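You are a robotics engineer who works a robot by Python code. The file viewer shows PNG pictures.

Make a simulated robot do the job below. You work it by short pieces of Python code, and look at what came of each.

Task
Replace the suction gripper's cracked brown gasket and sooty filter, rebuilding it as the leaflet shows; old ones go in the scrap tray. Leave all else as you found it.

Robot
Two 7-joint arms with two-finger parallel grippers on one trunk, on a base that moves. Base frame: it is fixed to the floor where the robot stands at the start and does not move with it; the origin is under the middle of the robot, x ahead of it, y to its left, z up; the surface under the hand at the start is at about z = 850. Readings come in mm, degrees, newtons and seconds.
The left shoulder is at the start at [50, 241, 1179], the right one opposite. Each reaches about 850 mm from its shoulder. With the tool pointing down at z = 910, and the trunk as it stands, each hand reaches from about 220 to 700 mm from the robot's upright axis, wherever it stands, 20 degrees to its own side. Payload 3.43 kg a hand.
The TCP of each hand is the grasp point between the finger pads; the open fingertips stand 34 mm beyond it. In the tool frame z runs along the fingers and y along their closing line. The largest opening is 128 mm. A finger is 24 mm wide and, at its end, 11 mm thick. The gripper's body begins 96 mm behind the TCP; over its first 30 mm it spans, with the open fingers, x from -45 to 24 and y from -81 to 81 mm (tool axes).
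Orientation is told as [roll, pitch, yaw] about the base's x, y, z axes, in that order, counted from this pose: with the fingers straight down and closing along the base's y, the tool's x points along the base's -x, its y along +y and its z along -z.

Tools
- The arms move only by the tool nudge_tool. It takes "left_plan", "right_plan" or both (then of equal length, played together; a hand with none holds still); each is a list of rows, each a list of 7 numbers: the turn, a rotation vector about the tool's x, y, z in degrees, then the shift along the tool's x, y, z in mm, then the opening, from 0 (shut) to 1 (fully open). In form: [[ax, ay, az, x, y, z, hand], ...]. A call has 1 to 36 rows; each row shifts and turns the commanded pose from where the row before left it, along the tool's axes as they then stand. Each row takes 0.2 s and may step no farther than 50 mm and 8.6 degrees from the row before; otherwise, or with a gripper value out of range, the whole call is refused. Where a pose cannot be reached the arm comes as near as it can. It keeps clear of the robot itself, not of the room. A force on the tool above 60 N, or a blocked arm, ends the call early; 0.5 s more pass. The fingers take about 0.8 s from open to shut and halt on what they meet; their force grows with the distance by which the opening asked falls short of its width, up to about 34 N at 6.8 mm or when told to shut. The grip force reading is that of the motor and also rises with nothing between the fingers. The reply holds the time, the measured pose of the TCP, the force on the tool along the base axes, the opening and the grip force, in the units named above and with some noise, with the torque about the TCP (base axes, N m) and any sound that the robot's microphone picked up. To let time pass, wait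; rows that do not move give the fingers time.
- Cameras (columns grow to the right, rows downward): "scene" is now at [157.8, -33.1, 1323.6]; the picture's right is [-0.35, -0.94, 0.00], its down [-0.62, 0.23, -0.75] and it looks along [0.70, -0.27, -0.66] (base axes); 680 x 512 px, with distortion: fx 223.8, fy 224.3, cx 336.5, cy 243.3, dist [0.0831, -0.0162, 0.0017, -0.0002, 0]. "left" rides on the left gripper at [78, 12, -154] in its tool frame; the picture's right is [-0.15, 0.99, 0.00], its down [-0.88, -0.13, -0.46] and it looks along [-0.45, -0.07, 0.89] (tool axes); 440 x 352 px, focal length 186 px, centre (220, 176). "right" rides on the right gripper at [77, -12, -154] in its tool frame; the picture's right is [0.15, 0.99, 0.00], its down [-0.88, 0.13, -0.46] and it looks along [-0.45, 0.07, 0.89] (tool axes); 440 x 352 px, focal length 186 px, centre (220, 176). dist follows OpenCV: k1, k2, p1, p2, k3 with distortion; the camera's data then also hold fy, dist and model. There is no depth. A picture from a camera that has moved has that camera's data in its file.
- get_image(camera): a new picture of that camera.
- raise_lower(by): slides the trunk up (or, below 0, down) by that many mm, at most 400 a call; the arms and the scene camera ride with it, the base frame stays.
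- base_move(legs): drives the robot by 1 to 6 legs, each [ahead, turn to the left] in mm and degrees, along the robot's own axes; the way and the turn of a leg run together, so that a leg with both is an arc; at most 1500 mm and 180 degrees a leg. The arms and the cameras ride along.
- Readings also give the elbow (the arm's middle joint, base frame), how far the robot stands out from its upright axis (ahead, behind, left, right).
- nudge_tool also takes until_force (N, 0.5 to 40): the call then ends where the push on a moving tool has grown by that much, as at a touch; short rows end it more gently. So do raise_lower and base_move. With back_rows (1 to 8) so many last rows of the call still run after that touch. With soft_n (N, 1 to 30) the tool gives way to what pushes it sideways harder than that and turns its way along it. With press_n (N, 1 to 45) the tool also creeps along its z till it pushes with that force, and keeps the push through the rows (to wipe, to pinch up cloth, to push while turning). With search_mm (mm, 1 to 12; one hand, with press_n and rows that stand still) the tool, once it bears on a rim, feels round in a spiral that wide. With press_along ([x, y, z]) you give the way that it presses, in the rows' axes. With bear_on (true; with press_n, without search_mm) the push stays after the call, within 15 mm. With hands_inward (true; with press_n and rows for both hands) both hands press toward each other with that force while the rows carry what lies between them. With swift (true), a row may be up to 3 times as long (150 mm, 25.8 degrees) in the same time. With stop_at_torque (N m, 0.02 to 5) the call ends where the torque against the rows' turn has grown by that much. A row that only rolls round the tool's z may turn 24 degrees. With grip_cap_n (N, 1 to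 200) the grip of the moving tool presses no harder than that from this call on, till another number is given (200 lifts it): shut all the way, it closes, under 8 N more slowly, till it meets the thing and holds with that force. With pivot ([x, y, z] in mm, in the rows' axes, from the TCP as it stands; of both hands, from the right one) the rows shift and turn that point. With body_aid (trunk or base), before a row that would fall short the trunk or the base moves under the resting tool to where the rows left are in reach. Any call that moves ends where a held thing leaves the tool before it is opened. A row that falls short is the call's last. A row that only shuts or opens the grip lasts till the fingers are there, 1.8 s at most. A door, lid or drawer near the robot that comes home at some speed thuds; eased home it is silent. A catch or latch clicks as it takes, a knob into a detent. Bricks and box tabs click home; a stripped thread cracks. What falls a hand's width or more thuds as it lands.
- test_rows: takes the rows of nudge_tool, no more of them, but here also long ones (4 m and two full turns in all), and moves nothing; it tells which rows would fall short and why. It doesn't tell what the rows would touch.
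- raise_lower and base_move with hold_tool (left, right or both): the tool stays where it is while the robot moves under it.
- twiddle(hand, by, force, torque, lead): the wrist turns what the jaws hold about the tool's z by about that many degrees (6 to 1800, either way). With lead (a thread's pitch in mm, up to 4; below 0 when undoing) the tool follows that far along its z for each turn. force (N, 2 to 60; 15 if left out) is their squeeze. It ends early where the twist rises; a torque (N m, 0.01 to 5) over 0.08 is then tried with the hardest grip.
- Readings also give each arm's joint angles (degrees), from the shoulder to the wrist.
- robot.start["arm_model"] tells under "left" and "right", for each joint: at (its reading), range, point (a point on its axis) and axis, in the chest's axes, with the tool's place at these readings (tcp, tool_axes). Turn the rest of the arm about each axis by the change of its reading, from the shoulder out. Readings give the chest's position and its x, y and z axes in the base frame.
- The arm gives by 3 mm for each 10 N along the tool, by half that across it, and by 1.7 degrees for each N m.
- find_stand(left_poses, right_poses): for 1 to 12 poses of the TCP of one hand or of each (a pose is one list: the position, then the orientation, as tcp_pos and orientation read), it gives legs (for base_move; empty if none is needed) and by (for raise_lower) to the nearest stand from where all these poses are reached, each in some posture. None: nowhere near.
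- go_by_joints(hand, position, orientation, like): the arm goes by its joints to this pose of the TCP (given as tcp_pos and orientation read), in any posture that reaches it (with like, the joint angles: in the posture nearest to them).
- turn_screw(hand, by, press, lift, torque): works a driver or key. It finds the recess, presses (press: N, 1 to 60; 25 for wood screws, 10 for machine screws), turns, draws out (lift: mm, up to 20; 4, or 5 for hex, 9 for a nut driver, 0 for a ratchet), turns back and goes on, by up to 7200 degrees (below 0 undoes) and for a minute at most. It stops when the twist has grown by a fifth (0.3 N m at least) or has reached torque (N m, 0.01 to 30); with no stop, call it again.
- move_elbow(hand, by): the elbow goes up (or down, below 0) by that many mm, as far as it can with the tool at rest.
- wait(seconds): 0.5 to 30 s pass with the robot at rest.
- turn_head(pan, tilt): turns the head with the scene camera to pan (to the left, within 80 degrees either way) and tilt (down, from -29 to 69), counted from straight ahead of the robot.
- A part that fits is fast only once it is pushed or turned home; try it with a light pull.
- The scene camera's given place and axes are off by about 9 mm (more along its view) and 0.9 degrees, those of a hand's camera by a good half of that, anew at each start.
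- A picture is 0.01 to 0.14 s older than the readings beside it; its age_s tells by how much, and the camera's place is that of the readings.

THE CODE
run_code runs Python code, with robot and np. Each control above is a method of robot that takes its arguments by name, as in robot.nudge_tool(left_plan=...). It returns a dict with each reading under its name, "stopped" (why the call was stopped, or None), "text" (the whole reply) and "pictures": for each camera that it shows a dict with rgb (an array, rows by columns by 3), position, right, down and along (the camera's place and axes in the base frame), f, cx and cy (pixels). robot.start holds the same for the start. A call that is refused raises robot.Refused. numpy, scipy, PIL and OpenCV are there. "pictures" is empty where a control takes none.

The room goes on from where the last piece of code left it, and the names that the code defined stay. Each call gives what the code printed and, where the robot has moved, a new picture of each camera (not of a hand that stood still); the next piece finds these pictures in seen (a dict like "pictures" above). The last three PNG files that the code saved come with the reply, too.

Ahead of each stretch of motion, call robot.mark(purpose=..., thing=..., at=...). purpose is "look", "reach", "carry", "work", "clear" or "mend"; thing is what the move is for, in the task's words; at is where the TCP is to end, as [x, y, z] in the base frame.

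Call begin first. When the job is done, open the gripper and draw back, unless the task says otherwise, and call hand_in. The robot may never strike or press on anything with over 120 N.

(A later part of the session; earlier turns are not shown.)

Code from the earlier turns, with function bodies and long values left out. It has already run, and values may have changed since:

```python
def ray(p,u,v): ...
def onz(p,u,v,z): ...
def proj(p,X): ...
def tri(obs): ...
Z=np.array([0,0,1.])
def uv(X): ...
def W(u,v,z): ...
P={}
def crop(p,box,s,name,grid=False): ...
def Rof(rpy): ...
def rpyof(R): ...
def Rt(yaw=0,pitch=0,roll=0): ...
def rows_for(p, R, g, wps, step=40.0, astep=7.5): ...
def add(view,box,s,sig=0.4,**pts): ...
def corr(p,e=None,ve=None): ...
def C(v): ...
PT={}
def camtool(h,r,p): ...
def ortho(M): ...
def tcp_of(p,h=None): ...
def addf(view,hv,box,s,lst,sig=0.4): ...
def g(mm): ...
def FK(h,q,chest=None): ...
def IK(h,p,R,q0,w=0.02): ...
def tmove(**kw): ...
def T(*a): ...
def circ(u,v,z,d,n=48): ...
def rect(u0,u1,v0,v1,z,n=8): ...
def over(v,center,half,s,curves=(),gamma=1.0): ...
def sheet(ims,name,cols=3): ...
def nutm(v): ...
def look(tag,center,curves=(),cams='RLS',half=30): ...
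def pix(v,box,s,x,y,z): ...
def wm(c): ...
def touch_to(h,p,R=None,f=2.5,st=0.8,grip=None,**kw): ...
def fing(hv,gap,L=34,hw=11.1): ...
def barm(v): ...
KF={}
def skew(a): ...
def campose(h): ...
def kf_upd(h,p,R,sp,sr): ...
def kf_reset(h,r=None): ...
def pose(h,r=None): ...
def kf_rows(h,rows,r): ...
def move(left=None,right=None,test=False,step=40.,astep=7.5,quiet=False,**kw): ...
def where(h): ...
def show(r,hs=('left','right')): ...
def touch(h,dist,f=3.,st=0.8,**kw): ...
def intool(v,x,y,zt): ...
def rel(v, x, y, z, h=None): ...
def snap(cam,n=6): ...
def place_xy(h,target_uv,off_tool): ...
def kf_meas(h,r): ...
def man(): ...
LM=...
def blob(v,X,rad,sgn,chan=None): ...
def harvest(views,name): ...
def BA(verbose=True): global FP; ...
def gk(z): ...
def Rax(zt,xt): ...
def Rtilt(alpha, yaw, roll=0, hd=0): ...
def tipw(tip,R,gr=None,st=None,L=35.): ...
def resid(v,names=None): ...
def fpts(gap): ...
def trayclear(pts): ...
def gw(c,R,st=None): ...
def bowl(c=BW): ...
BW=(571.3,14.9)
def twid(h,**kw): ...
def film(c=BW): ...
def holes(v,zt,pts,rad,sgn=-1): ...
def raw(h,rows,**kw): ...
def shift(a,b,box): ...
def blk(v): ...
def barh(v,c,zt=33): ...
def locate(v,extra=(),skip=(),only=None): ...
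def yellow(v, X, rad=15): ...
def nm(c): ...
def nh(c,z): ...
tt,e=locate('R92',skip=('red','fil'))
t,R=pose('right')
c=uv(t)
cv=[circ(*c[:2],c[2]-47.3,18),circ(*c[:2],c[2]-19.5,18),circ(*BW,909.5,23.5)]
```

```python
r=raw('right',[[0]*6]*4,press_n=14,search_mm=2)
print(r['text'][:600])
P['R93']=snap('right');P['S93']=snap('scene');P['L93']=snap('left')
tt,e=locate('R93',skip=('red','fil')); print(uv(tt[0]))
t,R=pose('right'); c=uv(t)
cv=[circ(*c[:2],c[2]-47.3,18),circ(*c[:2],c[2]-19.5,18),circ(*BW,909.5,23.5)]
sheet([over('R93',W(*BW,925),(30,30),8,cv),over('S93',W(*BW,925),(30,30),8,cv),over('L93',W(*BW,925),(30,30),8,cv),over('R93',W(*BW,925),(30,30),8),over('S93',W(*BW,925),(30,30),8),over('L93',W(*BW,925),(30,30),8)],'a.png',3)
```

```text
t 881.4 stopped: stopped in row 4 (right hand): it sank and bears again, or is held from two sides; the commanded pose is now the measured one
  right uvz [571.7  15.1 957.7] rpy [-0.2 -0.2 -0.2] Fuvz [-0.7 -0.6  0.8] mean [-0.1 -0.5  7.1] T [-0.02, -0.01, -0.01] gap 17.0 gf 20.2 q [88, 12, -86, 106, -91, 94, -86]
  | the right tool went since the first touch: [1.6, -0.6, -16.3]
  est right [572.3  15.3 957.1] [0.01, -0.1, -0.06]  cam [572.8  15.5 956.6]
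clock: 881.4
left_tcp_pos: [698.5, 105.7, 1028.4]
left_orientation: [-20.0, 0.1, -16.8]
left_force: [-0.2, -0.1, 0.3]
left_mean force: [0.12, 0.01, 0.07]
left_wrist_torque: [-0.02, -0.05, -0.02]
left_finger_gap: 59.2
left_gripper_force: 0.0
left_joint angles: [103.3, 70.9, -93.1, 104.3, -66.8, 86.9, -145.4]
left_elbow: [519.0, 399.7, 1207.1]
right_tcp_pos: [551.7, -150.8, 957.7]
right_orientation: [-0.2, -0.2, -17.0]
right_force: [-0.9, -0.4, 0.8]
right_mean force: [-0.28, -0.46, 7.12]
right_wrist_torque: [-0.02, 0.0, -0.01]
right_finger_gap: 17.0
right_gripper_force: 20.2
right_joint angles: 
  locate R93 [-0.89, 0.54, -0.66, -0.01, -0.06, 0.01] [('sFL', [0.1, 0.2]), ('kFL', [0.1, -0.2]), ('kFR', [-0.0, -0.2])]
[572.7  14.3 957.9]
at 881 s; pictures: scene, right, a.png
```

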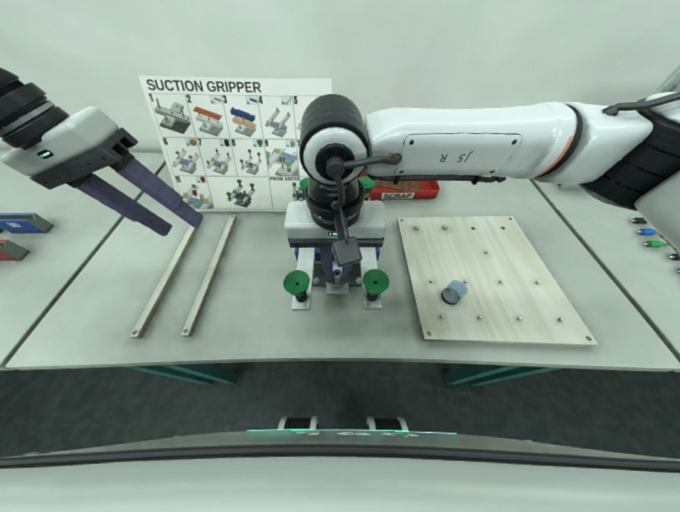

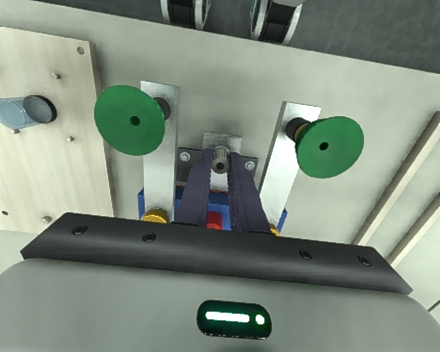

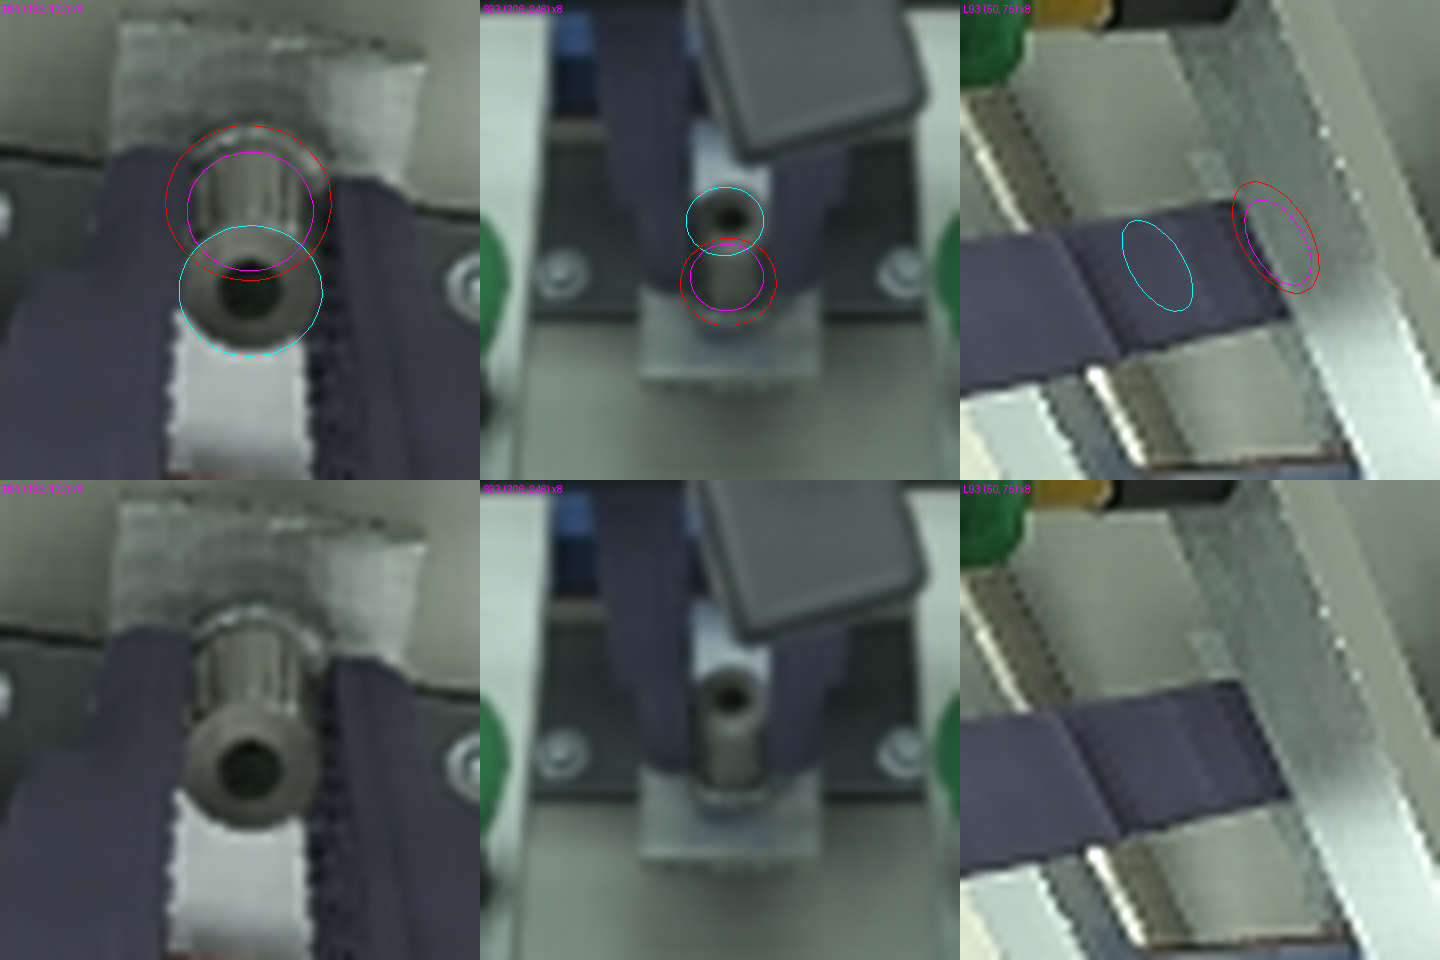

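```python
robot.mark(purpose="work",thing="new filter",at=W(572,14.5,958.5).tolist())
r=raw('right',[[0,0,0,0,0,-0.6]]*2+[[0]*6]*4)
P['R94']=snap('right');P['S94']=snap('scene')
tt,e=locate('R94',skip=('red','fil')); print(uv(tt[0]))
```

```text
t 882.6 stopped: None
  right uvz [572.3  14.  957.8] rpy [-0.2 -0.2 -0.2] Fuvz [0.2 0.3 0.1] mean [ 0.2  0.1 -0.2] T [0.03, -0.02, 0.0] gap 17.0 gf 20.0 q [88, 12, -86, 106, -91, 94, -86]
  est right [572.2  14.8 957.6] [-0.02, -0.11, -0.06]  cam [572.1  14.6 957.5]
  locate R94 [-0.39, 0.74, -1.16, -0.02, -0.04, 0.0] [('sFL', [0.2, 0.1]), ('kFL', [-0.1, -0.2]), ('kFR', [-0.0, -0.2])]
[572.5  14.3 959. ]
at 883 s; pictures: scene
```

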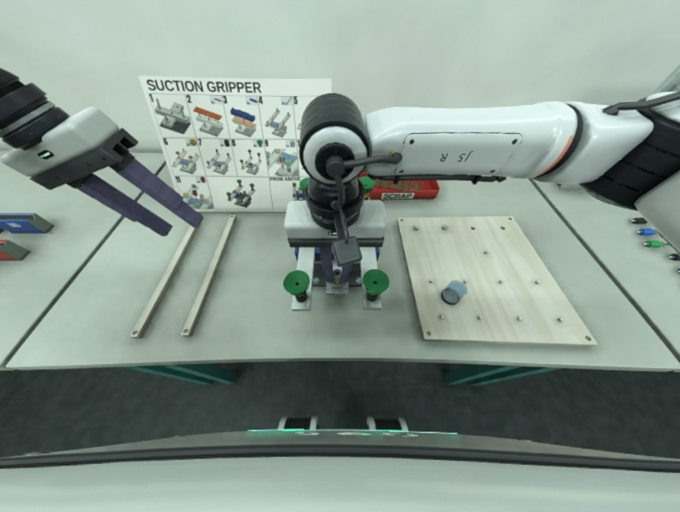

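```python
print(PT['fil'],uv(PT['fil']),LM['fil'])
print([k for k in P])
b=blob('R93',W(572,14.5,938),*LM['fil']); print(b)
b2=blob('S93',W(572,14.5,938),*LM['fil']); print(b2)
```

```text
[ 426.3 -425.9  889.2] [ 531.2 -284.5  889.2] (4, -1)
['S0', 'L0', 'R0', 'S1', 'L1', 'R1', 'L2', 'S2', 'R2', 'R3', 'L3', 'S3', 'R4', 'S4', 'R5', 'R6', 'L6', 'S6', 'R7', 'L7', 'S7', 'R8', 'S8', 'R9', 'S9', 'R10', 'R11', 'L11', 'R12', 'L12', 'R13', 'L13', 'S13', 'R14', 'R15', 'S15', 'R16', 'R17', 'S17', 'R18', 'R19', 'R20', 'S20', 'R21', 'R22', 'L22', 'S22', 'L23', 'L24', 'S24', 'L25', 'S25', 'L26', 'L27', 'L28', 'L29', 'L30', 'L31', 'L32', 'L33', 'S33', 'R34', 'S34', 'L34', 'R35', 'S35', 'L35', 'L36', 'R36', 'S36', 'R37', 'L37', 'S37', 'R38', 'S38', 'R39', 'S39', 'S40', 'R40', 'R41', 'S41', 'R42', 'R43', 'S43', 'R44', 'S44', 'R45', 'S45', 'R46', 'S46', 'R47', 'S47', 'R48', 'R49', 'S49', 'R50', 'R51', 'S51', 'R52', 'S52', 'R53', 'S53', 'R54', 'S54', 'L54', 'L55', 'S55', 'L56', 'S56', 'L57', 'S57', 'L58', 'S58', 'L59', 'S59', 'L60', 'S60', 'L61', 'S61', 'L62', 'S62', 'L63', 'S63', 'L64', 'S64', 'L65', 'S65', 'L66', 'S66', 'L67', 'S67', 'L68', 'S68', 'R69', 'L69', 'S69', 'R70', 'L70', 'R71', 'L71', 'R72', 'L72', 'R73', 'L73', 'R74', 'L74', 'R75', 'L75', 'R76', 'L76', 'R77', 'L77', 'R78', 'R79', 'L79', 'S79', 'R80', 'L80', 'R81', 'L81', 'R82', 'L82', 'S82', 'R83', 'L83', 'S83', 'R84', 'L84', 'S84', 'R85', 'L85', 'R86', 'L86', 'R87', 'L87', 'S87', 'R88', 'S88', 'R89', 'S89', 'R90', 'S90', 'L90', 'R91', 'S91', 'L91', 'R92', 'S92', 'L92', 'R93', 'S93', 'L93', 'R94', 'S94']
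(array([219.7, 166.1]), array([219.1, 165.8]), np.float64(44.89444444444443))
(array([336.3, 272.6]), array([336.5, 273.2]), np.float64(40.79444444444446))
at 883 s; pictures: none, as the robot has not moved
```

```python
for k in ['R13','R14','R15','R16','R17','R18','R19','R20','R21','R22','R34','R35','R36','R37','R38','R39','R40','R41','R42','R43','R44','R45','R46','R47','R48','R49','R50','R51','R52','R53','R54']:
    print(k,uv(tcp_of(P[k])[0]))
```

```text
R13 [ 668.3 -190.2  897.5]
R14 [640.  -45.2 983.9]
R15 [640.  -45.7 981.6]
R16 [638.1 -46.8 980.1]
R17 [ 637.6  -47.5 1004.4]
R18 [ 743.6 -255.4  951.8]
R19 [ 744.7 -255.6  907.5]
R20 [639.6  74.1 987. ]
R21 [ 743.8 -185.5  951.5]
R22 [ 744.6 -185.7  907.7]
R34 [639.5 -74.7 977.6]
R35 [639.5 -74.7 977.6]
R36 [639.5 -74.7 977.6]
R37 [639.6 -46.8 932.8]
R38 [640.5 -47.  990.8]
R39 [ 913.4 -207.3  914.3]
R40 [ 913.4 -207.3  914.3]
R41 [571.7  14.6 994.9]
R42 [571.4  14.9 957.1]
R43 [571.4  14.9 957.1]
R44 [572.   15.3 961.6]
R45 [571.6  14.7 967. ]
R46 [ 571.1   14.3 1003.3]
R47 [ 560.  -214.8  916. ]
R48 [ 560.  -214.8  916. ]
R49 [571.1  14.8 990.2]
R50 [570.9  14.5 956.9]
R51 [571.1  14.7 992. ]
R52 [ 935.8 -215.2  911. ]
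R53 [ 935.7 -215.4  897.4]
R54 [ 743.6 -255.3  974.9]
at 883 s; pictures: none, as the robot has not moved
```

```python
cv=[circ(*BW,909.5,23.5),circ(*BW,937.6,18)]
sheet([over(k,W(*BW,925),(20,24),10,cv if i<1 else (),0.7) for i in (0,1) for k in ('R50','R93','S49','S93')],'a.png',4)
for k in ('R49','R50','R51','R93','R94'):
    tt,e=locate(k,skip=('red','fil')); print(k,uv(tt[0]))
    t,R=tcp_of(P[k]); b=blob(k,t-19.5*Z if k!='R49' else W(*BW,937.6),4,-1); print(b)
```

```text
locate R49 [0.11, 0.5, 0.04, -0.01, 0.05, 0.03] [('sFL', [0.1, 0.0]), ('h1', [-0.2, 0.1]), ('kFR', [0.1, -0.2]), ('bFR', [-0.1, -0.1])]
R49 [571.5  15.1 990.4]
(array([219.5, 154.7]), array([219.8, 154.7]), np.float64(44.394444444444446))
  locate R50 [0.59, 0.18, -0.28, -0.01, 0.02, 0.03] [('sFL', [-0.0, 0.1]), ('kFL', [-0.1, -0.3]), ('kFR', [-0.0, 0.0])]
R50 [570.9  15.1 957.3]
(array([219.4, 167.3]), array([219.8, 166.1]), np.float64(21.0))
  locate R51 [0.45, 1.17, -0.66, -0.03, 0.04, 0.02] [('sFL', [0.0, 0.2]), ('h1', [-0.0, 0.1]), ('kFL', [-0.1, -0.5]), ('kFR', [0.0, -0.3]), ('bFR', [-0.1, 0.1])]
R51 [571.9  15.3 993.2]
(array([219.4, 167.3]), array([219.8, 166.1]), np.float64(20.56666666666667))
  locate R93 [-0.89, 0.54, -0.66, -0.01, -0.06, 0.01] [('sFL', [0.1, 0.2]), ('kFL', [0.1, -0.2]), ('kFR', [-0.0, -0.2])]
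R93 [572.7  14.3 957.9]
(array([219.7, 166.1]), array([219.8, 166.1]), np.float64(44.59444444444444))
  locate R94 [-0.39, 0.74, -1.16, -0.02, -0.04, 0.0] [('sFL', [0.2, 0.1]), ('kFL', [-0.1, -0.2]), ('kFR', [-0.0, -0.2])]
R94 [572.5  14.3 959. ]
(array([219.7, 166.1]), array([219.8, 166.1]), np.float64(48.32222222222223))
at 883 s; pictures: a.png
```

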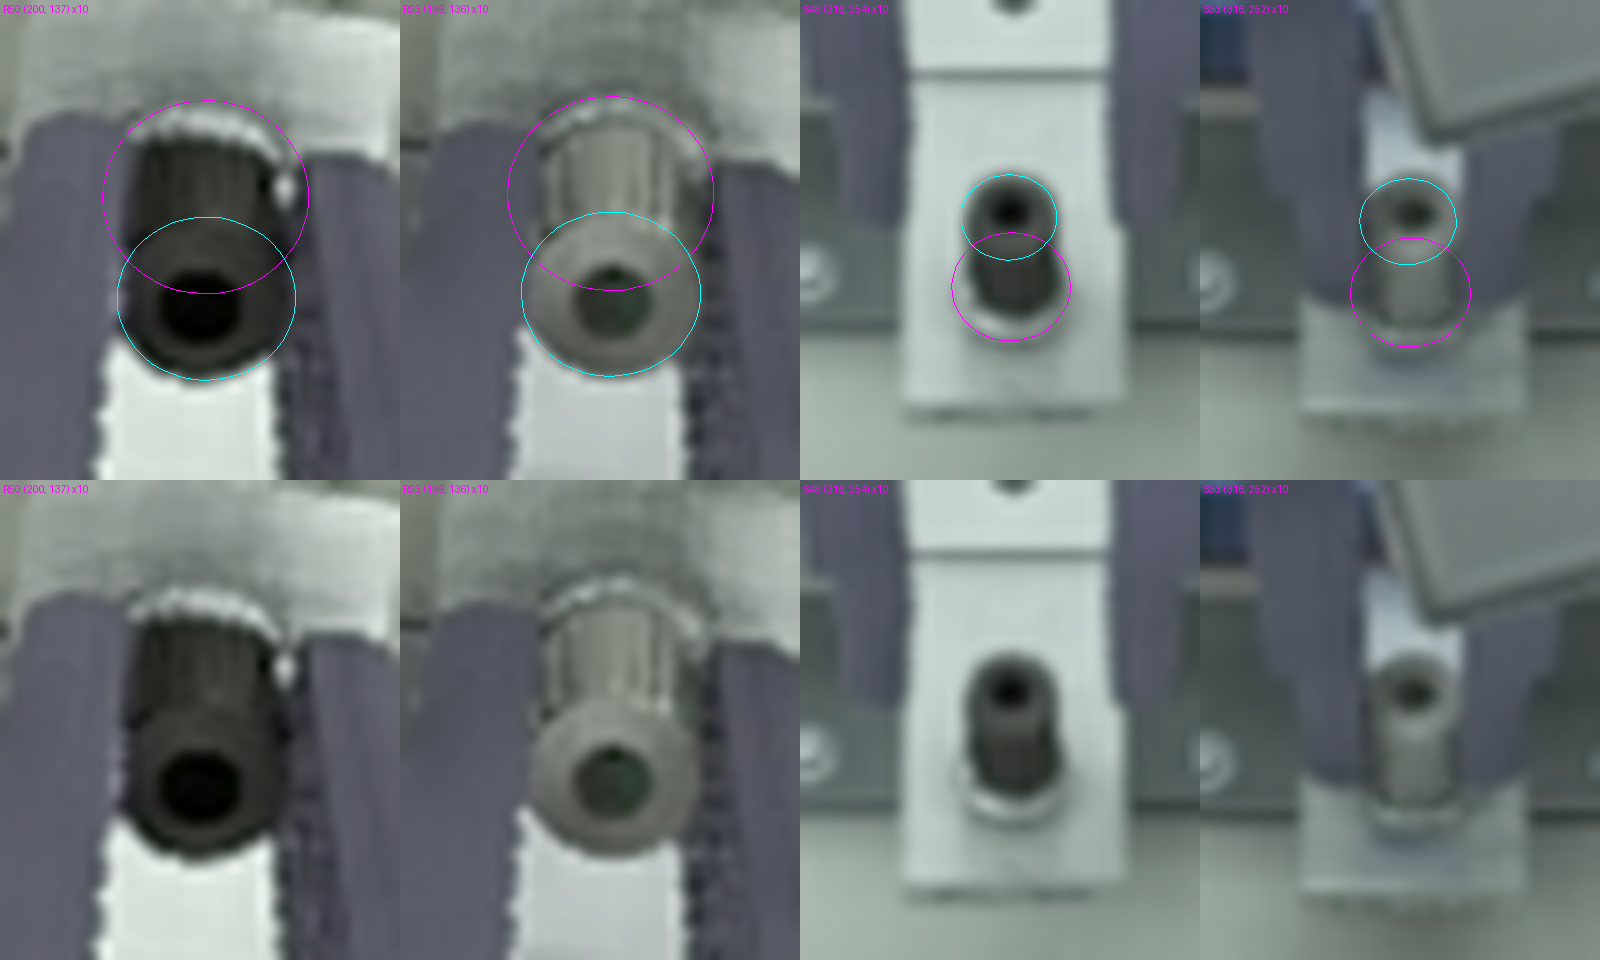

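```python
robot.mark(purpose="work",thing="new filter",at=W(572,14.5,957).tolist())
r=raw('right',[[0]*6]*6,press_n=16)
P['R95']=snap('right');P['S95']=snap('scene')
tt,e=locate('R95',skip=('red','fil')); print(uv(tt[0]))
t,R=tcp_of(P['R95']); print(blob('R95',t-19.5*Z,4,-1))
print(r['text'][-300:])
```

```text
t 884.0 stopped: None
  right uvz [573.3  15.2 956.3] rpy [-0.1 -0.3 -0.2] Fuvz [-0.6 -2.9 15.6] mean [-0.6 -1.7 14.7] T [-0.07, 0.04, -0.02] gap 17.0 gf 20.4 q [88, 12, -86, 106, -91, 94, -86]
  est right [572.4  15.  956.3] [-0.03, -0.13, -0.07]  cam [572.1  15.2 956.3]
  locate R95 [-0.35, 0.78, -0.89, -0.02, -0.04, 0.02] [('sFL', [0.0, 0.2]), ('kFL', [-0.0, -0.4]), ('kFR', [0.1, -0.2])]
[572.8  14.6 957.5]
(array([219.7, 166.1]), array([219.8, 166.1]), np.float64(44.34444444444444))
 [260.0, -80.0]
trunk travel left (down, up): [-351.0, 50.0]
robot x, y, heading: [206.6, -57.1, -16.8]
stands out: [471.0, 280.0, 589.0, 339.0]
chest position: [205.8, -57.6, 1179.4]
chest axes: [[0.9568, -0.2907, 0.001], [0.2907, 0.9568, 0.0003], [-0.0011, 0.0001, 1.0]]
head pan, tilt: [0.0, 51.9]
at 884 s; pictures: scene
```

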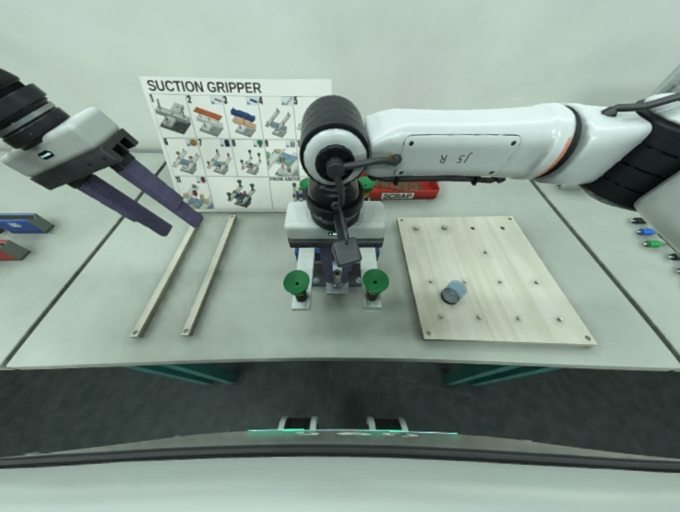

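```python
t,R=pose('right')
robot.mark(purpose="clear",thing="new filter",at=W(572,14.6,1000).tolist())
r=move(right=[(None,None,g(32)),(t+20*Z,None,None,10),(W(572.4,14.6,996),Rt(0),None,20)],quiet=True)
robot.mark(purpose="reach",thing="filter bowl",at=W(560.5,-214.8,948).tolist())
r=tmove(right=[(W(574,-20,1005),Rt(0),g(36),36),(W(572,-130,1000),None,g(44),38),(W(563,-200,972),None,None,38),(W(560.5,-214.8,948),None,None,15)])
where('right')
P['R96']=snap('right');P['S96']=snap('scene');P['L96']=snap('left')
c=(560,-214.8)
cv=[circ(*c,861.3,32),circ(*c,901,32)]
sheet([over('R96',W(*c,885),(30,30),8,cv),over('R96',W(*c,885),(30,30),8),over('R47',W(*c,885),(30,30),8,cv),over('S96',W(*BW,925),(24,24),10,[circ(*BW,909.5,23.5),circ(*BW,937.6,18)]),over('S96',W(*BW,925),(24,24),10),over('L96',W(*BW,925),(24,24),10)],'a.png',3)
```

```text
9 rows; every row is in reach
t 888.3 stopped: None
  right uvz [ 560.  -214.8  944.5] rpy [ 0.1 -0.1 -0.1] Fuvz [-1.  -0.  -0.5] mean None T [-0.03, 0.0, -0.01] gap 44.0 gf 0.1 q [82, 58, -81, 129, -92, 94, -109]
  est right [ 560.3 -214.6  946.9] [0.03, -0.02, -0.02]  cam [ 559.9 -213.2  945.4]
at 888 s; pictures: scene, right, a.png
```

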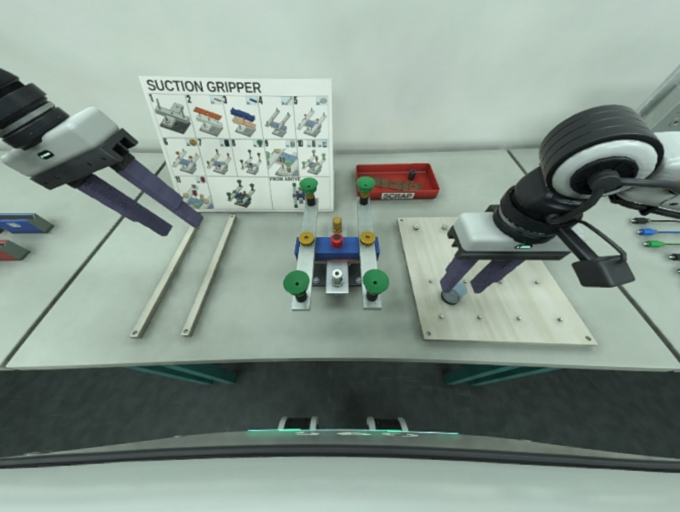

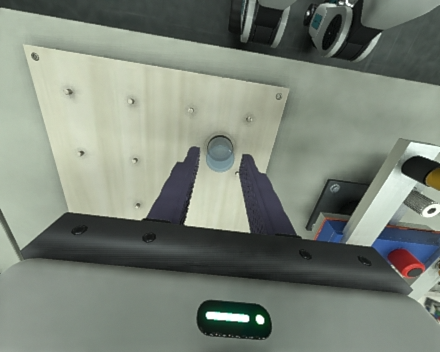

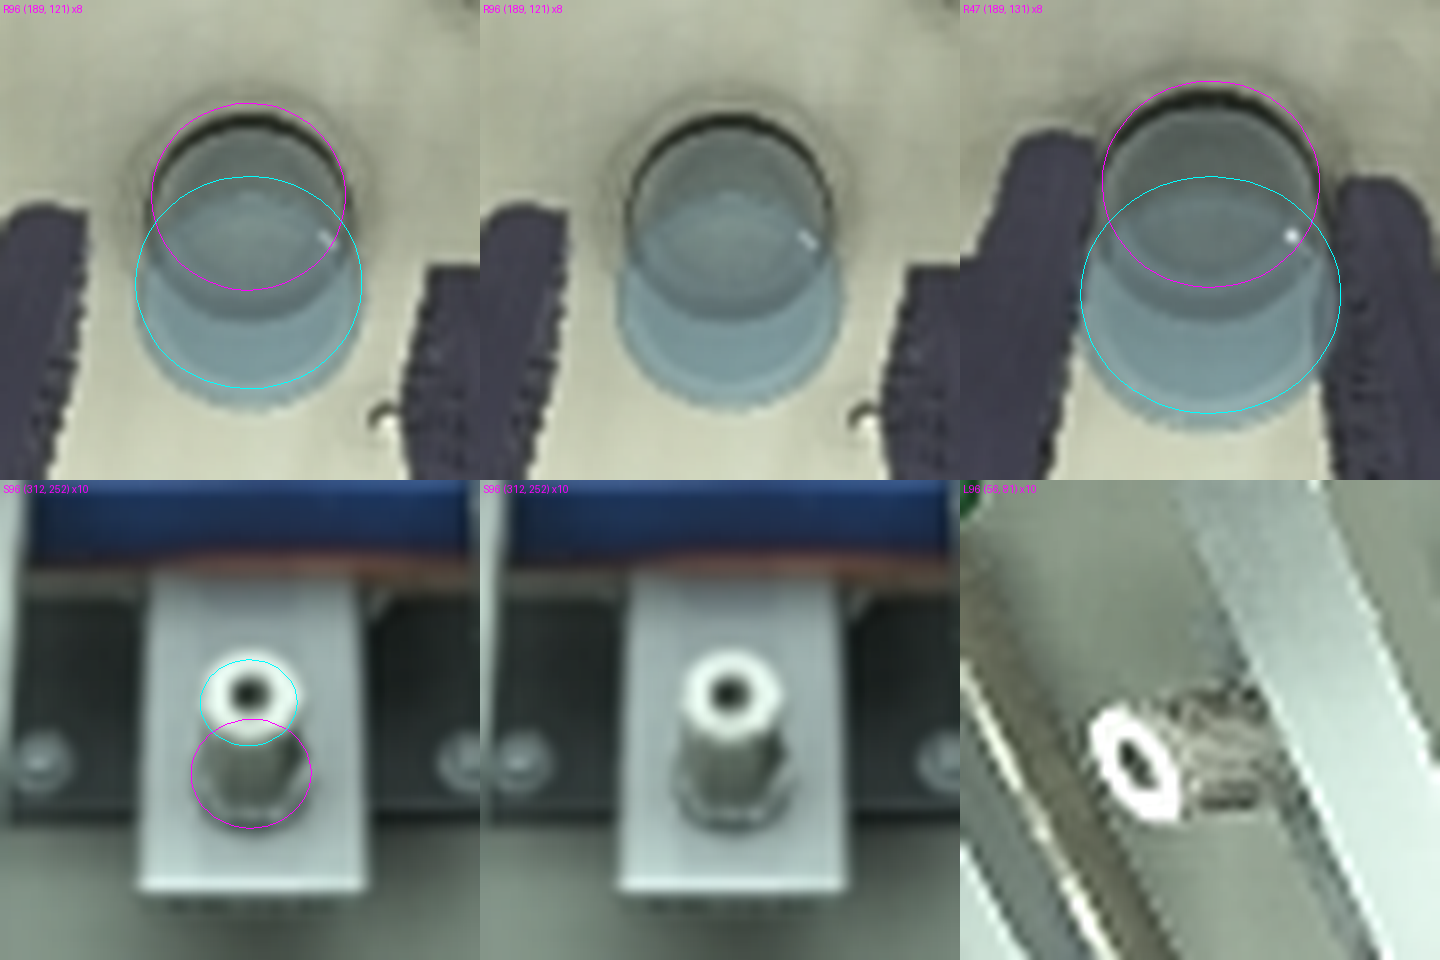

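```python
kk=KF['right']; kk['P'][2,2]+=9
for i in range(6): kf_upd('right',*campose('right'),0.9,0.15)
where('right')
P['R96']=snap('right')
sheet([over(k,tcp_of(P[k])[0]-dz*Z,(24,28),10,[circ(*uv(tcp_of(P[k])[0])[:2],uv(tcp_of(P[k])[0])[2]-b,33),circ(*uv(tcp_of(P[k])[0])[:2],uv(tcp_of(P[k])[0])[2]-b+43,32)]) for k,dz,b in (('R41',62,91.5),('R42',30,53.7),('R45',30,54.7),('R46',30,54.7),('R47',30,54.7),('R96',60,84))],'a.png',3)
for k in ('R41','R42','R44','R45','R46'):
    tt,e=locate(k,skip=('red','fil')); print(k,uv(tt[0]))
```

```text
est right [ 560.1 -213.9  945.5] [0.02, -0.04, -0.03]  cam [ 559.9 -213.2  945.4]
  locate R41 [0.31, -0.07, -0.46, 0.02, 0.03, -0.05] [('sFL', [0.0, 0.1]), ('kFL', [-0.0, -0.0]), ('kFR', [-0.1, -0.2]), ('kBL', [0.1, 0.2]), ('kBR', [-0.1, 0.1]), ('bFR', [-0.1, -0.3])]
R41 [572.   14.3 995.3]
  locate R42 [0.44, -0.17, -1.2, 0.04, -0.0, -0.03] [('sFL', [0.2, 0.2]), ('kFL', [-0.0, -0.2]), ('kFR', [-0.2, -0.3]), ('kBL', [0.2, 0.3]), ('kBR', [-0.3, 0.1]), ('bFR', [0.0, -0.2])]
R42 [572.2  14.6 958. ]
  locate R44 [0.77, 0.43, -1.69, 0.0, 0.01, -0.0] [('sFL', [0.3, 0.2]), ('kFR', [-1.6, -0.6])]
R44 [571.5  16.  963.3]
  locate R45 [0.28, -0.66, -0.05, 0.03, 0.01, 0.0] [('kFL', [-0.0, 0.1]), ('kFR', [-0.0, 0.1])]
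R45 [571.   14.2 966.7]
  locate R46 [0.08, -0.24, -0.71, 0.03, -0.02, -0.0] [('sBL', [0.2, 0.0]), ('kFR', [-0.2, 0.1])]
R46 [ 570.9   13.8 1003.8]
at 888 s; pictures: a.png
```

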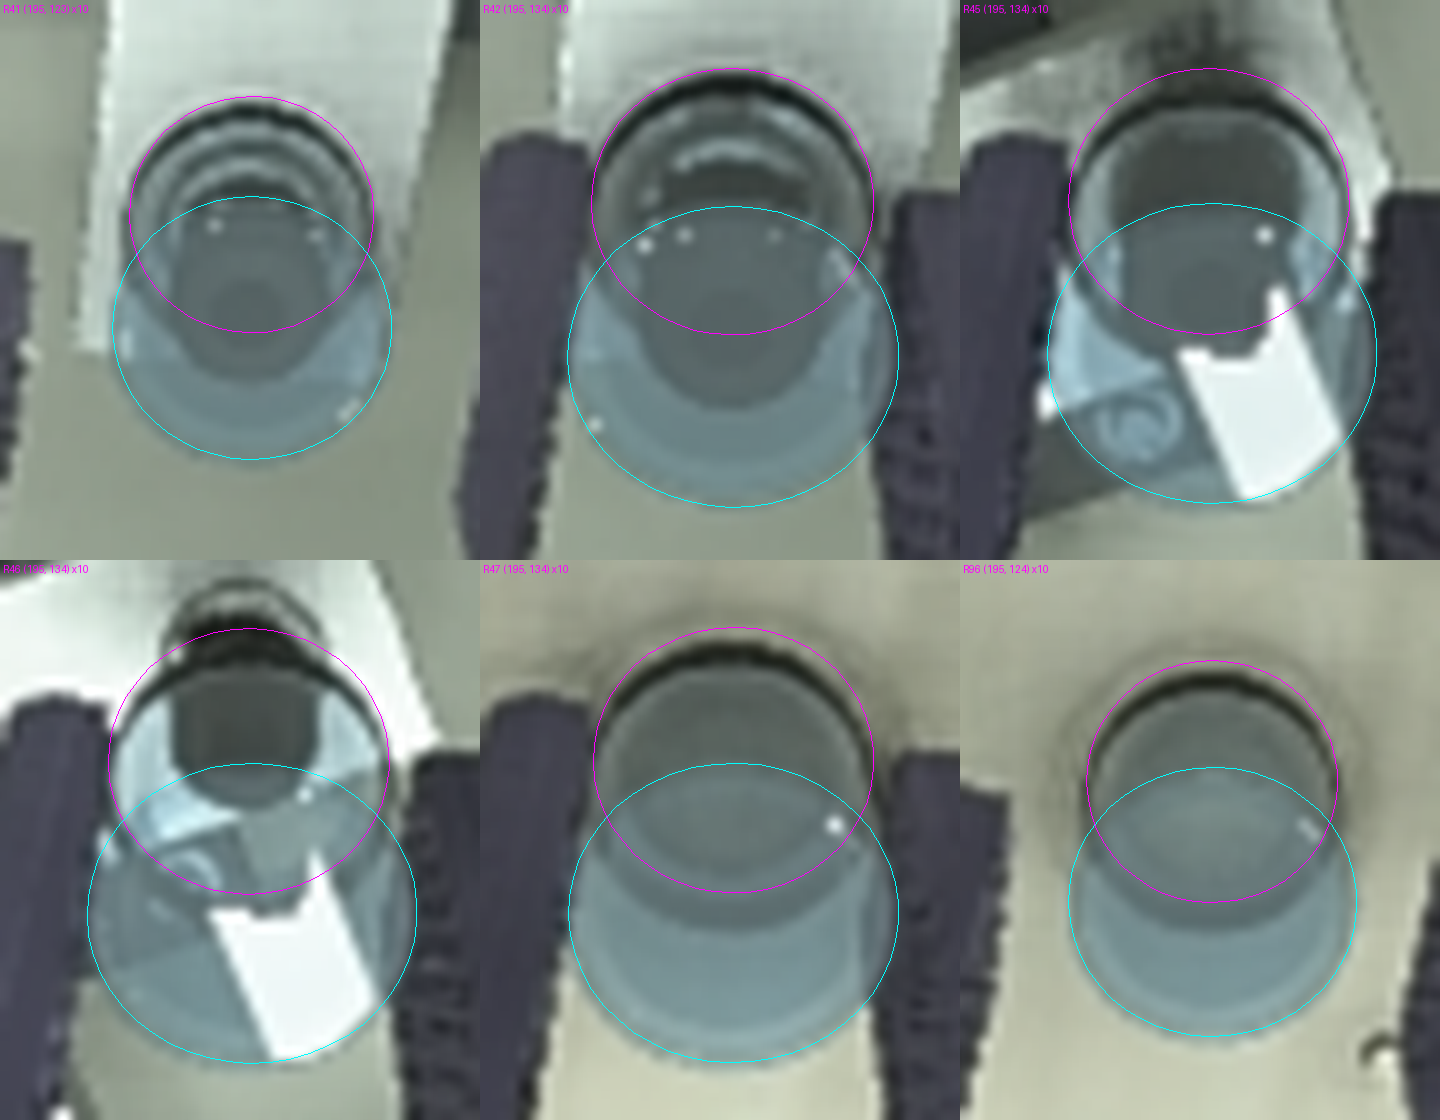

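```python
robot.mark(purpose="reach",thing="filter bowl",at=W(561.2,-214.1,916).tolist())
r=move(right=[(W(561.2,-214.1,935),Rt(0),None,11),(W(561.2,-214.1,916),None,None,10),(None,None,g(26))])
where('right')
P['R97']=snap('right')
def bm(k,b=54.7):
    t=tcp_of(P[k])[0]; c=uv(t)
    return over(k,t-30*Z,(24,28),10,[circ(*c[:2],c[2]-b,33),circ(*c[:2],c[2]-b+43,32)])
sheet([bm('R42',53.7),bm('R47'),bm('R97')],'a.png',3)
```

```text
t 890.1 stopped: None
  right uvz [ 559.9 -214.8  916.3] rpy [ 0.1 -0.1 -0.1] Fuvz [ 0.2 -0.4  0. ] mean None T [0.01, 0.01, 0.01] gap 31.0 gf 26.5 q [80, 58, -85, 129, -96, 91, -110]
  est right [ 561.  -214.1  916. ] [0.01, -0.01, -0.02]  cam [ 559.7 -214.3  916. ]
at 890 s; pictures: scene, right, a.png
```

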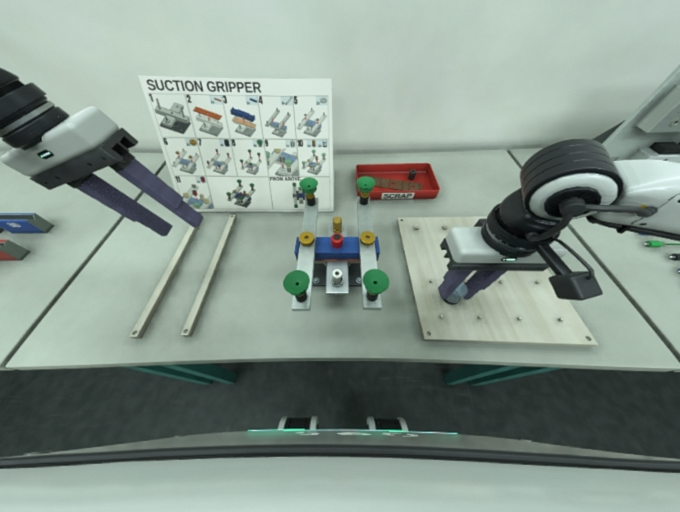

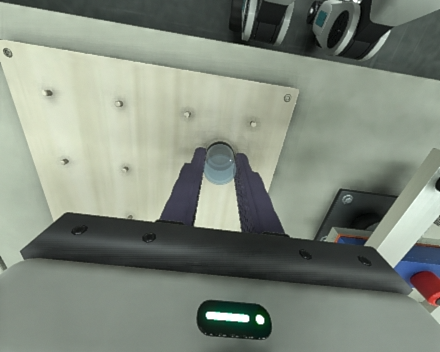

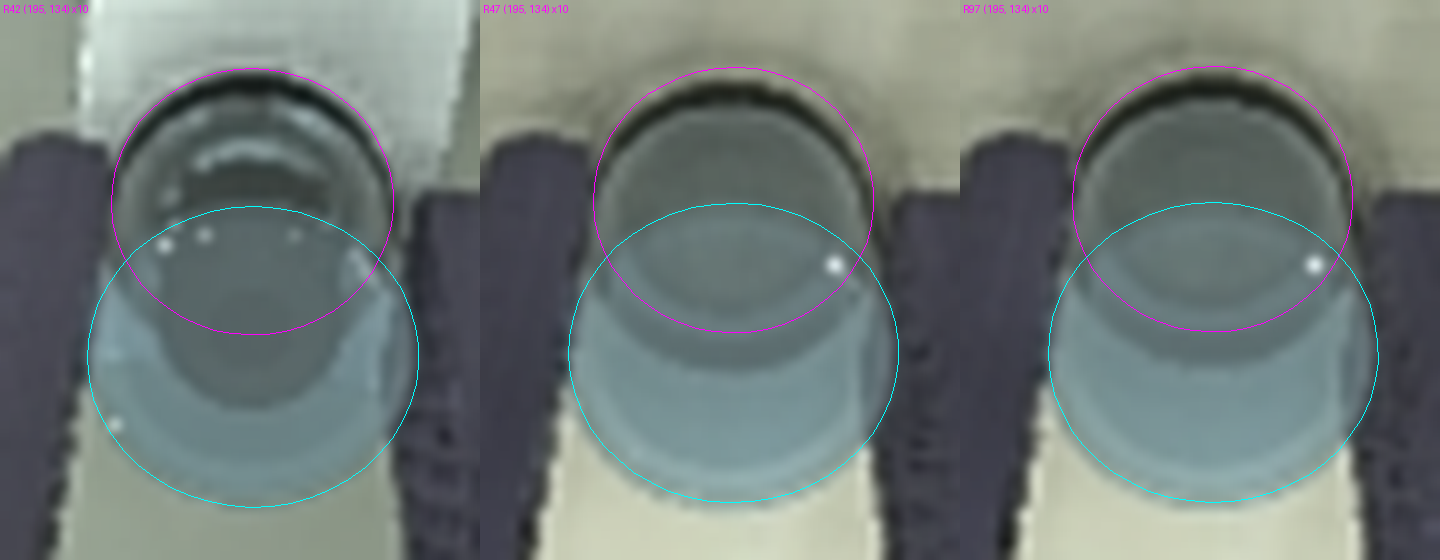

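```python
t,R=pose('right')
robot.mark(purpose="carry",thing="filter bowl",at=W(572,14.5,998).tolist())
r=tmove(right=[(t+12*Z,None,None,12),(W(564,-205,965),Rt(0),None,38),(W(574,-130,1020),None,None),(W(575,-20,1022),None,None,37),(W(572,14.5,1014),None,None,19),(W(572,14.5,998),None,None,8)])
where('right')
P['R98']=snap('right');P['S98']=snap('scene');P['L98']=snap('left')
tt,e=locate('R98',skip=('red','fil')); print(uv(tt[0]))
t,R=pose('right'); c=uv(t)
cv=[circ(*c[:2],c[2]-54.7,33),circ(*c[:2],c[2]-11.7,32),circ(*BW,937.6,18),circ(*BW,909.5,23.5)]
sheet([over('R98',W(*BW,945),(30,30),8,cv),over('S98',W(*BW,945),(30,30),8,cv),over('L98',W(*BW,945),(30,30),8,cv),over('R98',W(*BW,945),(30,30),8),over('S98',W(*BW,945),(30,30),8),over('L98',W(*BW,945),(30,30),8)],'a.png',3)
```

```text
13 rows; every row is in reach
t 893.1 stopped: None
  right uvz [573.5  14.1 995.5] rpy [ 0.1 -0.1 -0.1] Fuvz [0.8 0.4 0.1] mean None T [0.02, -0.0, 0.0] gap 31.0 gf 26.3 q [91, 12, -82, 105, -87, 97, -86]
  est right [572.3  14.5 997.5] [-0.01, -0.01, -0.03]  cam [573.4  14.2 996.1]
  locate R98 [-0.72, 0.41, 0.63, -0.03, -0.05, 0.07] [('sFL', [-0.2, 0.3]), ('h1', [-0.1, 0.0]), ('kFL', [1.1, -1.1]), ('kFR', [0.0, -0.0]), ('bFR', [0.0, -0.0])]
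[573.1  13.7 997.2]
at 893 s; pictures: scene, right, a.png
```

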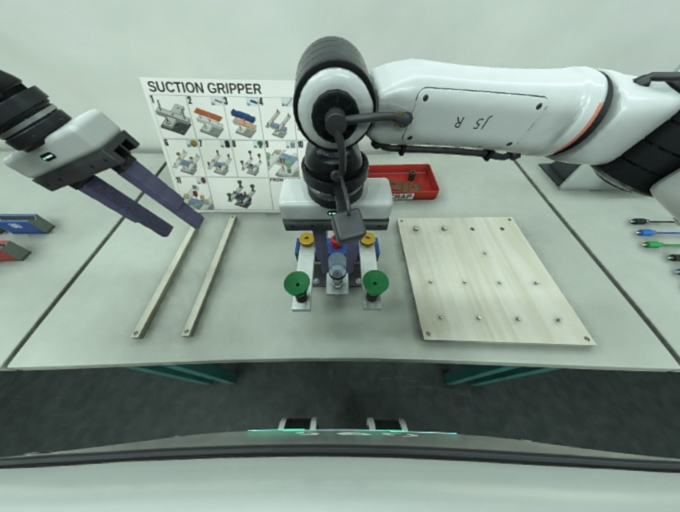

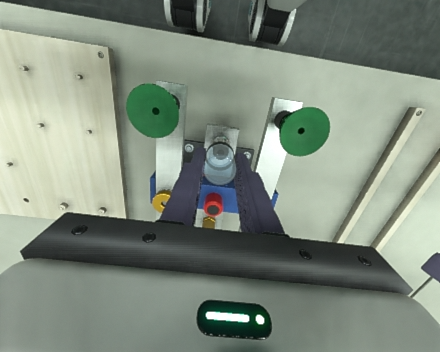

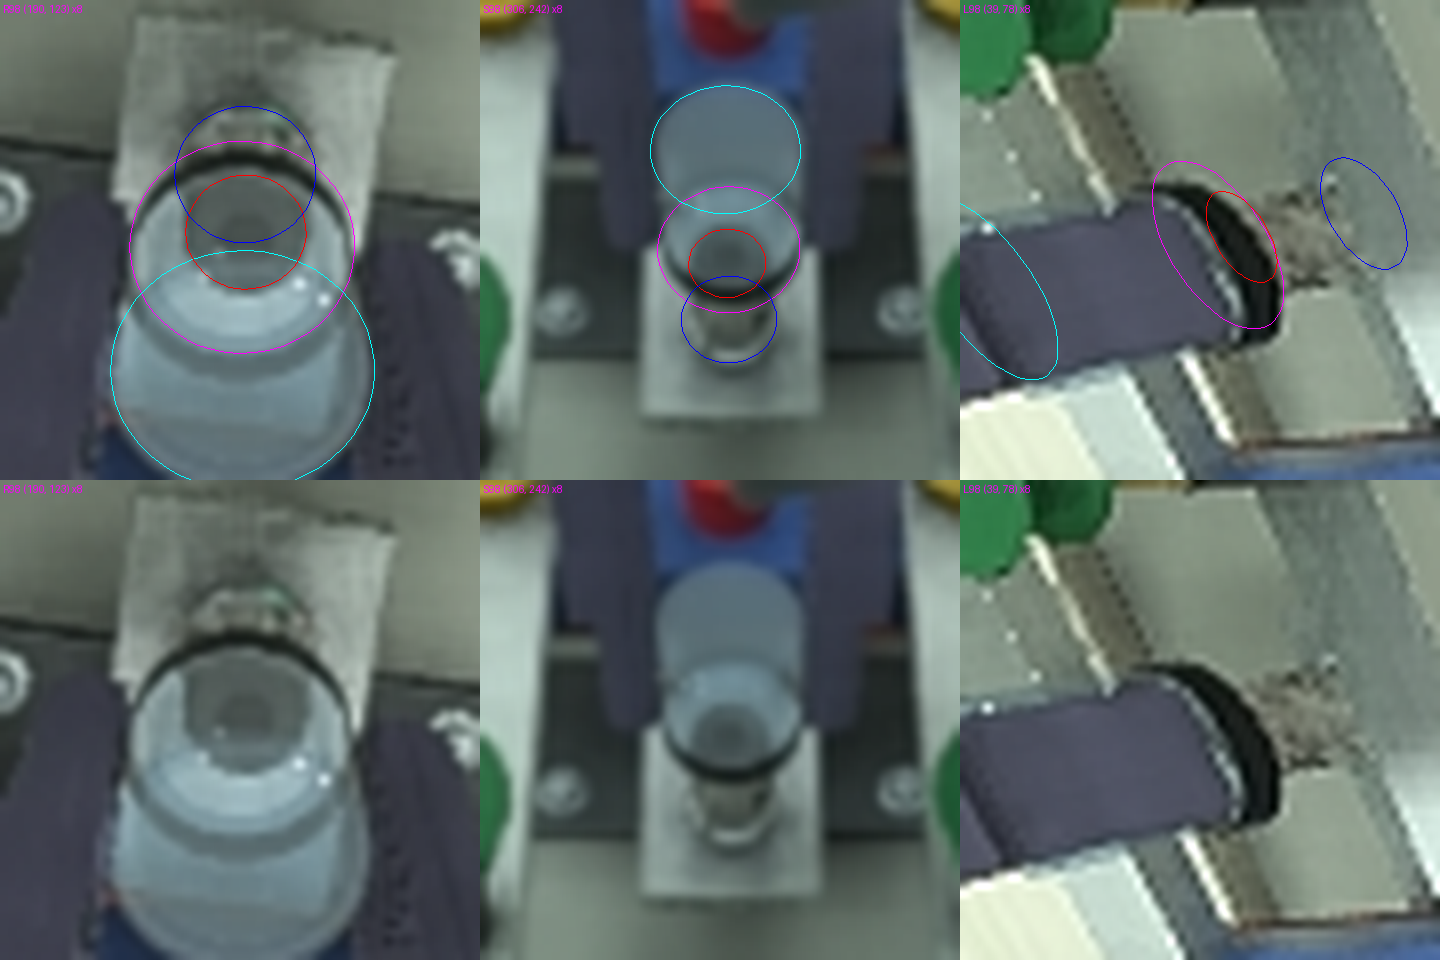

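```python
t,R=pose('right')
kk=KF['right']; kk['p']=W(573.1,13.9,997.0)
robot.mark(purpose="carry",thing="filter bowl",at=W(572,14.5,963).tolist())
r=move(right=[(W(572.0,14.5,993),Rt(0),None,4),(W(572.0,14.5,970),None,None,4),(W(572.0,14.5,958),None,None,1.2)],until_force=3)
where('right')
P['R99']=snap('right');P['S99']=snap('scene');P['L99']=snap('left')
tt,e=locate('R99',skip=('red','fil')); print(uv(tt[0]))
t,R=pose('right'); c=uv(t)
cv=[circ(*c[:2],c[2]-54.7,33),circ(*c[:2],c[2]-11.7,32),circ(*BW,937.6,18),circ(*BW,909.5,23.5)]
sheet([over('R99',W(*BW,925),(30,30),8,cv),over('S99',W(*BW,925),(30,30),8,cv),over('L99',W(*BW,925),(30,30),8,cv),over('R99',W(*BW,925),(30,30),8),over('S99',W(*BW,925),(30,30),8),over('L99',W(*BW,925),(30,30),8)],'a.png',3)
```

```text
t 897.0 stopped: stopped in row 17 (right hand): the force on the tool changed by as much as was asked; the commanded pose now lies on the row's line, as far along as the tool got
  right uvz [571.3  15.6 962.3] rpy [ 0.1 -0.1 -0.1] Fuvz [ 0.8 -0.2  0.3] mean None T [0.02, -0.02, 0.01] gap 31.0 gf 26.7 q [88, 12, -85, 106, -91, 95, -86]
  est right [571.7  14.8 962. ] [0.01, -0.01, -0.01]  cam [571.1  15.  961.8]
  locate R99 [-0.36, -0.28, -0.44, 0.01, -0.05, 0.09] [('sFL', [-0.1, 0.6]), ('kFL', [1.6, -1.2]), ('kFR', [-0.4, 0.0])]
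[571.3  14.2 962.2]
at 897 s; pictures: scene, right, a.png
```

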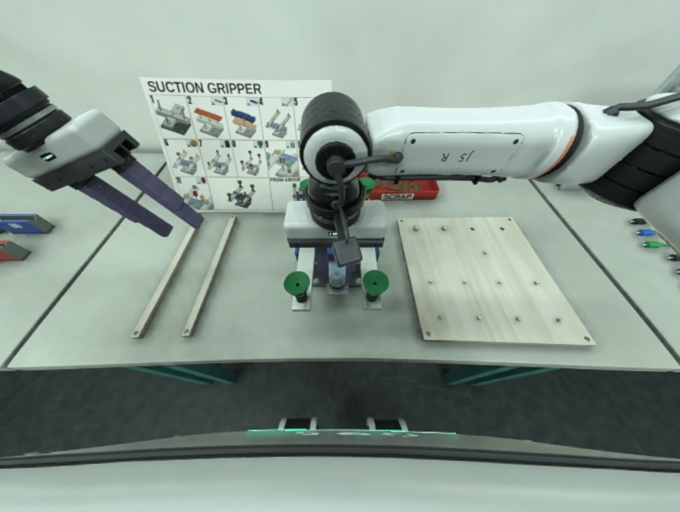

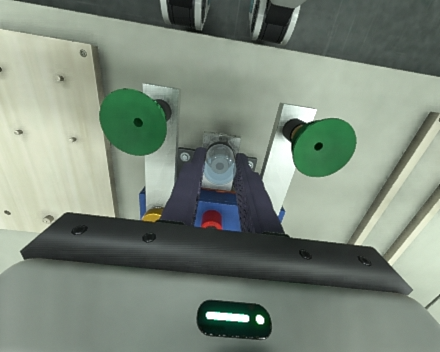

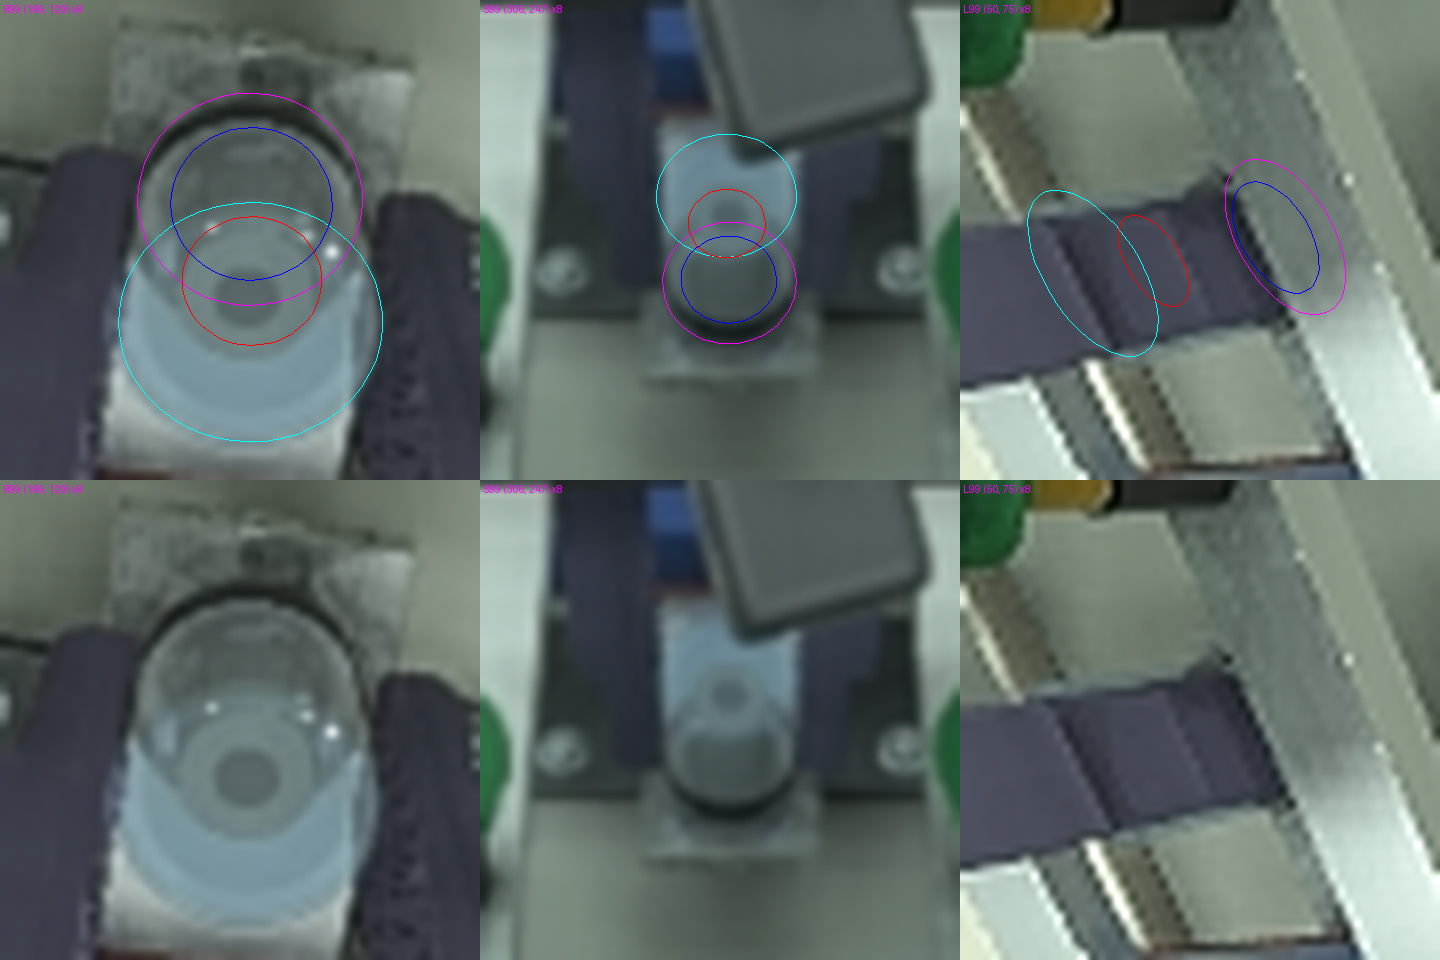

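```python
robot.mark(purpose="work",thing="filter bowl",at=W(571.6,14.6,957.5).tolist())
r=twid('right',by=1800,force=15,torque=0.35,lead=1.5)
where('right')
P['R100']=snap('right');P['S100']=snap('scene');P['L100']=snap('left')
cv=[circ(*BW,903.4,33),circ(*BW,946.4,32)]
sheet([over('R100',W(*BW,925),(30,30),8,cv),over('S100',W(*BW,925),(30,30),8,cv),over('L100',W(*BW,925),(30,30),8,cv),over('R100',W(*BW,925),(30,30),8),over('S100',W(*BW,925),(30,30),8),over('L100',W(*BW,925),(30,30),8)],'a.png',3)
```

```text
t 966.9 stopped: the twist at the wrist rose to the torque asked for
  right uvz [570.6  14.6 956.9] rpy [ -0.1  -0.9 158.8] Fuvz [-0.1  1.1 -0.1] mean [ 0.   0.2 -0.2] T [0.01, -0.02, 0.01] gap 48.3 gf 0.2 q [86, 13, -84, 106, -92, 96, 114]
  | fingers rolled: 1100.0
  | strokes: 8
  | stopped: the twist at the wrist rose to the torque asked for
  est right [571.2  14.  956.8] [-0.06, -0.85, 158.8]  cam [571.6  13.6 956.8]
  est right [571.2  14.  956.8] [-0.06, -0.85, 158.8]  cam [571.6  13.6 956.8]
at 967 s; pictures: scene, right, a.png
```

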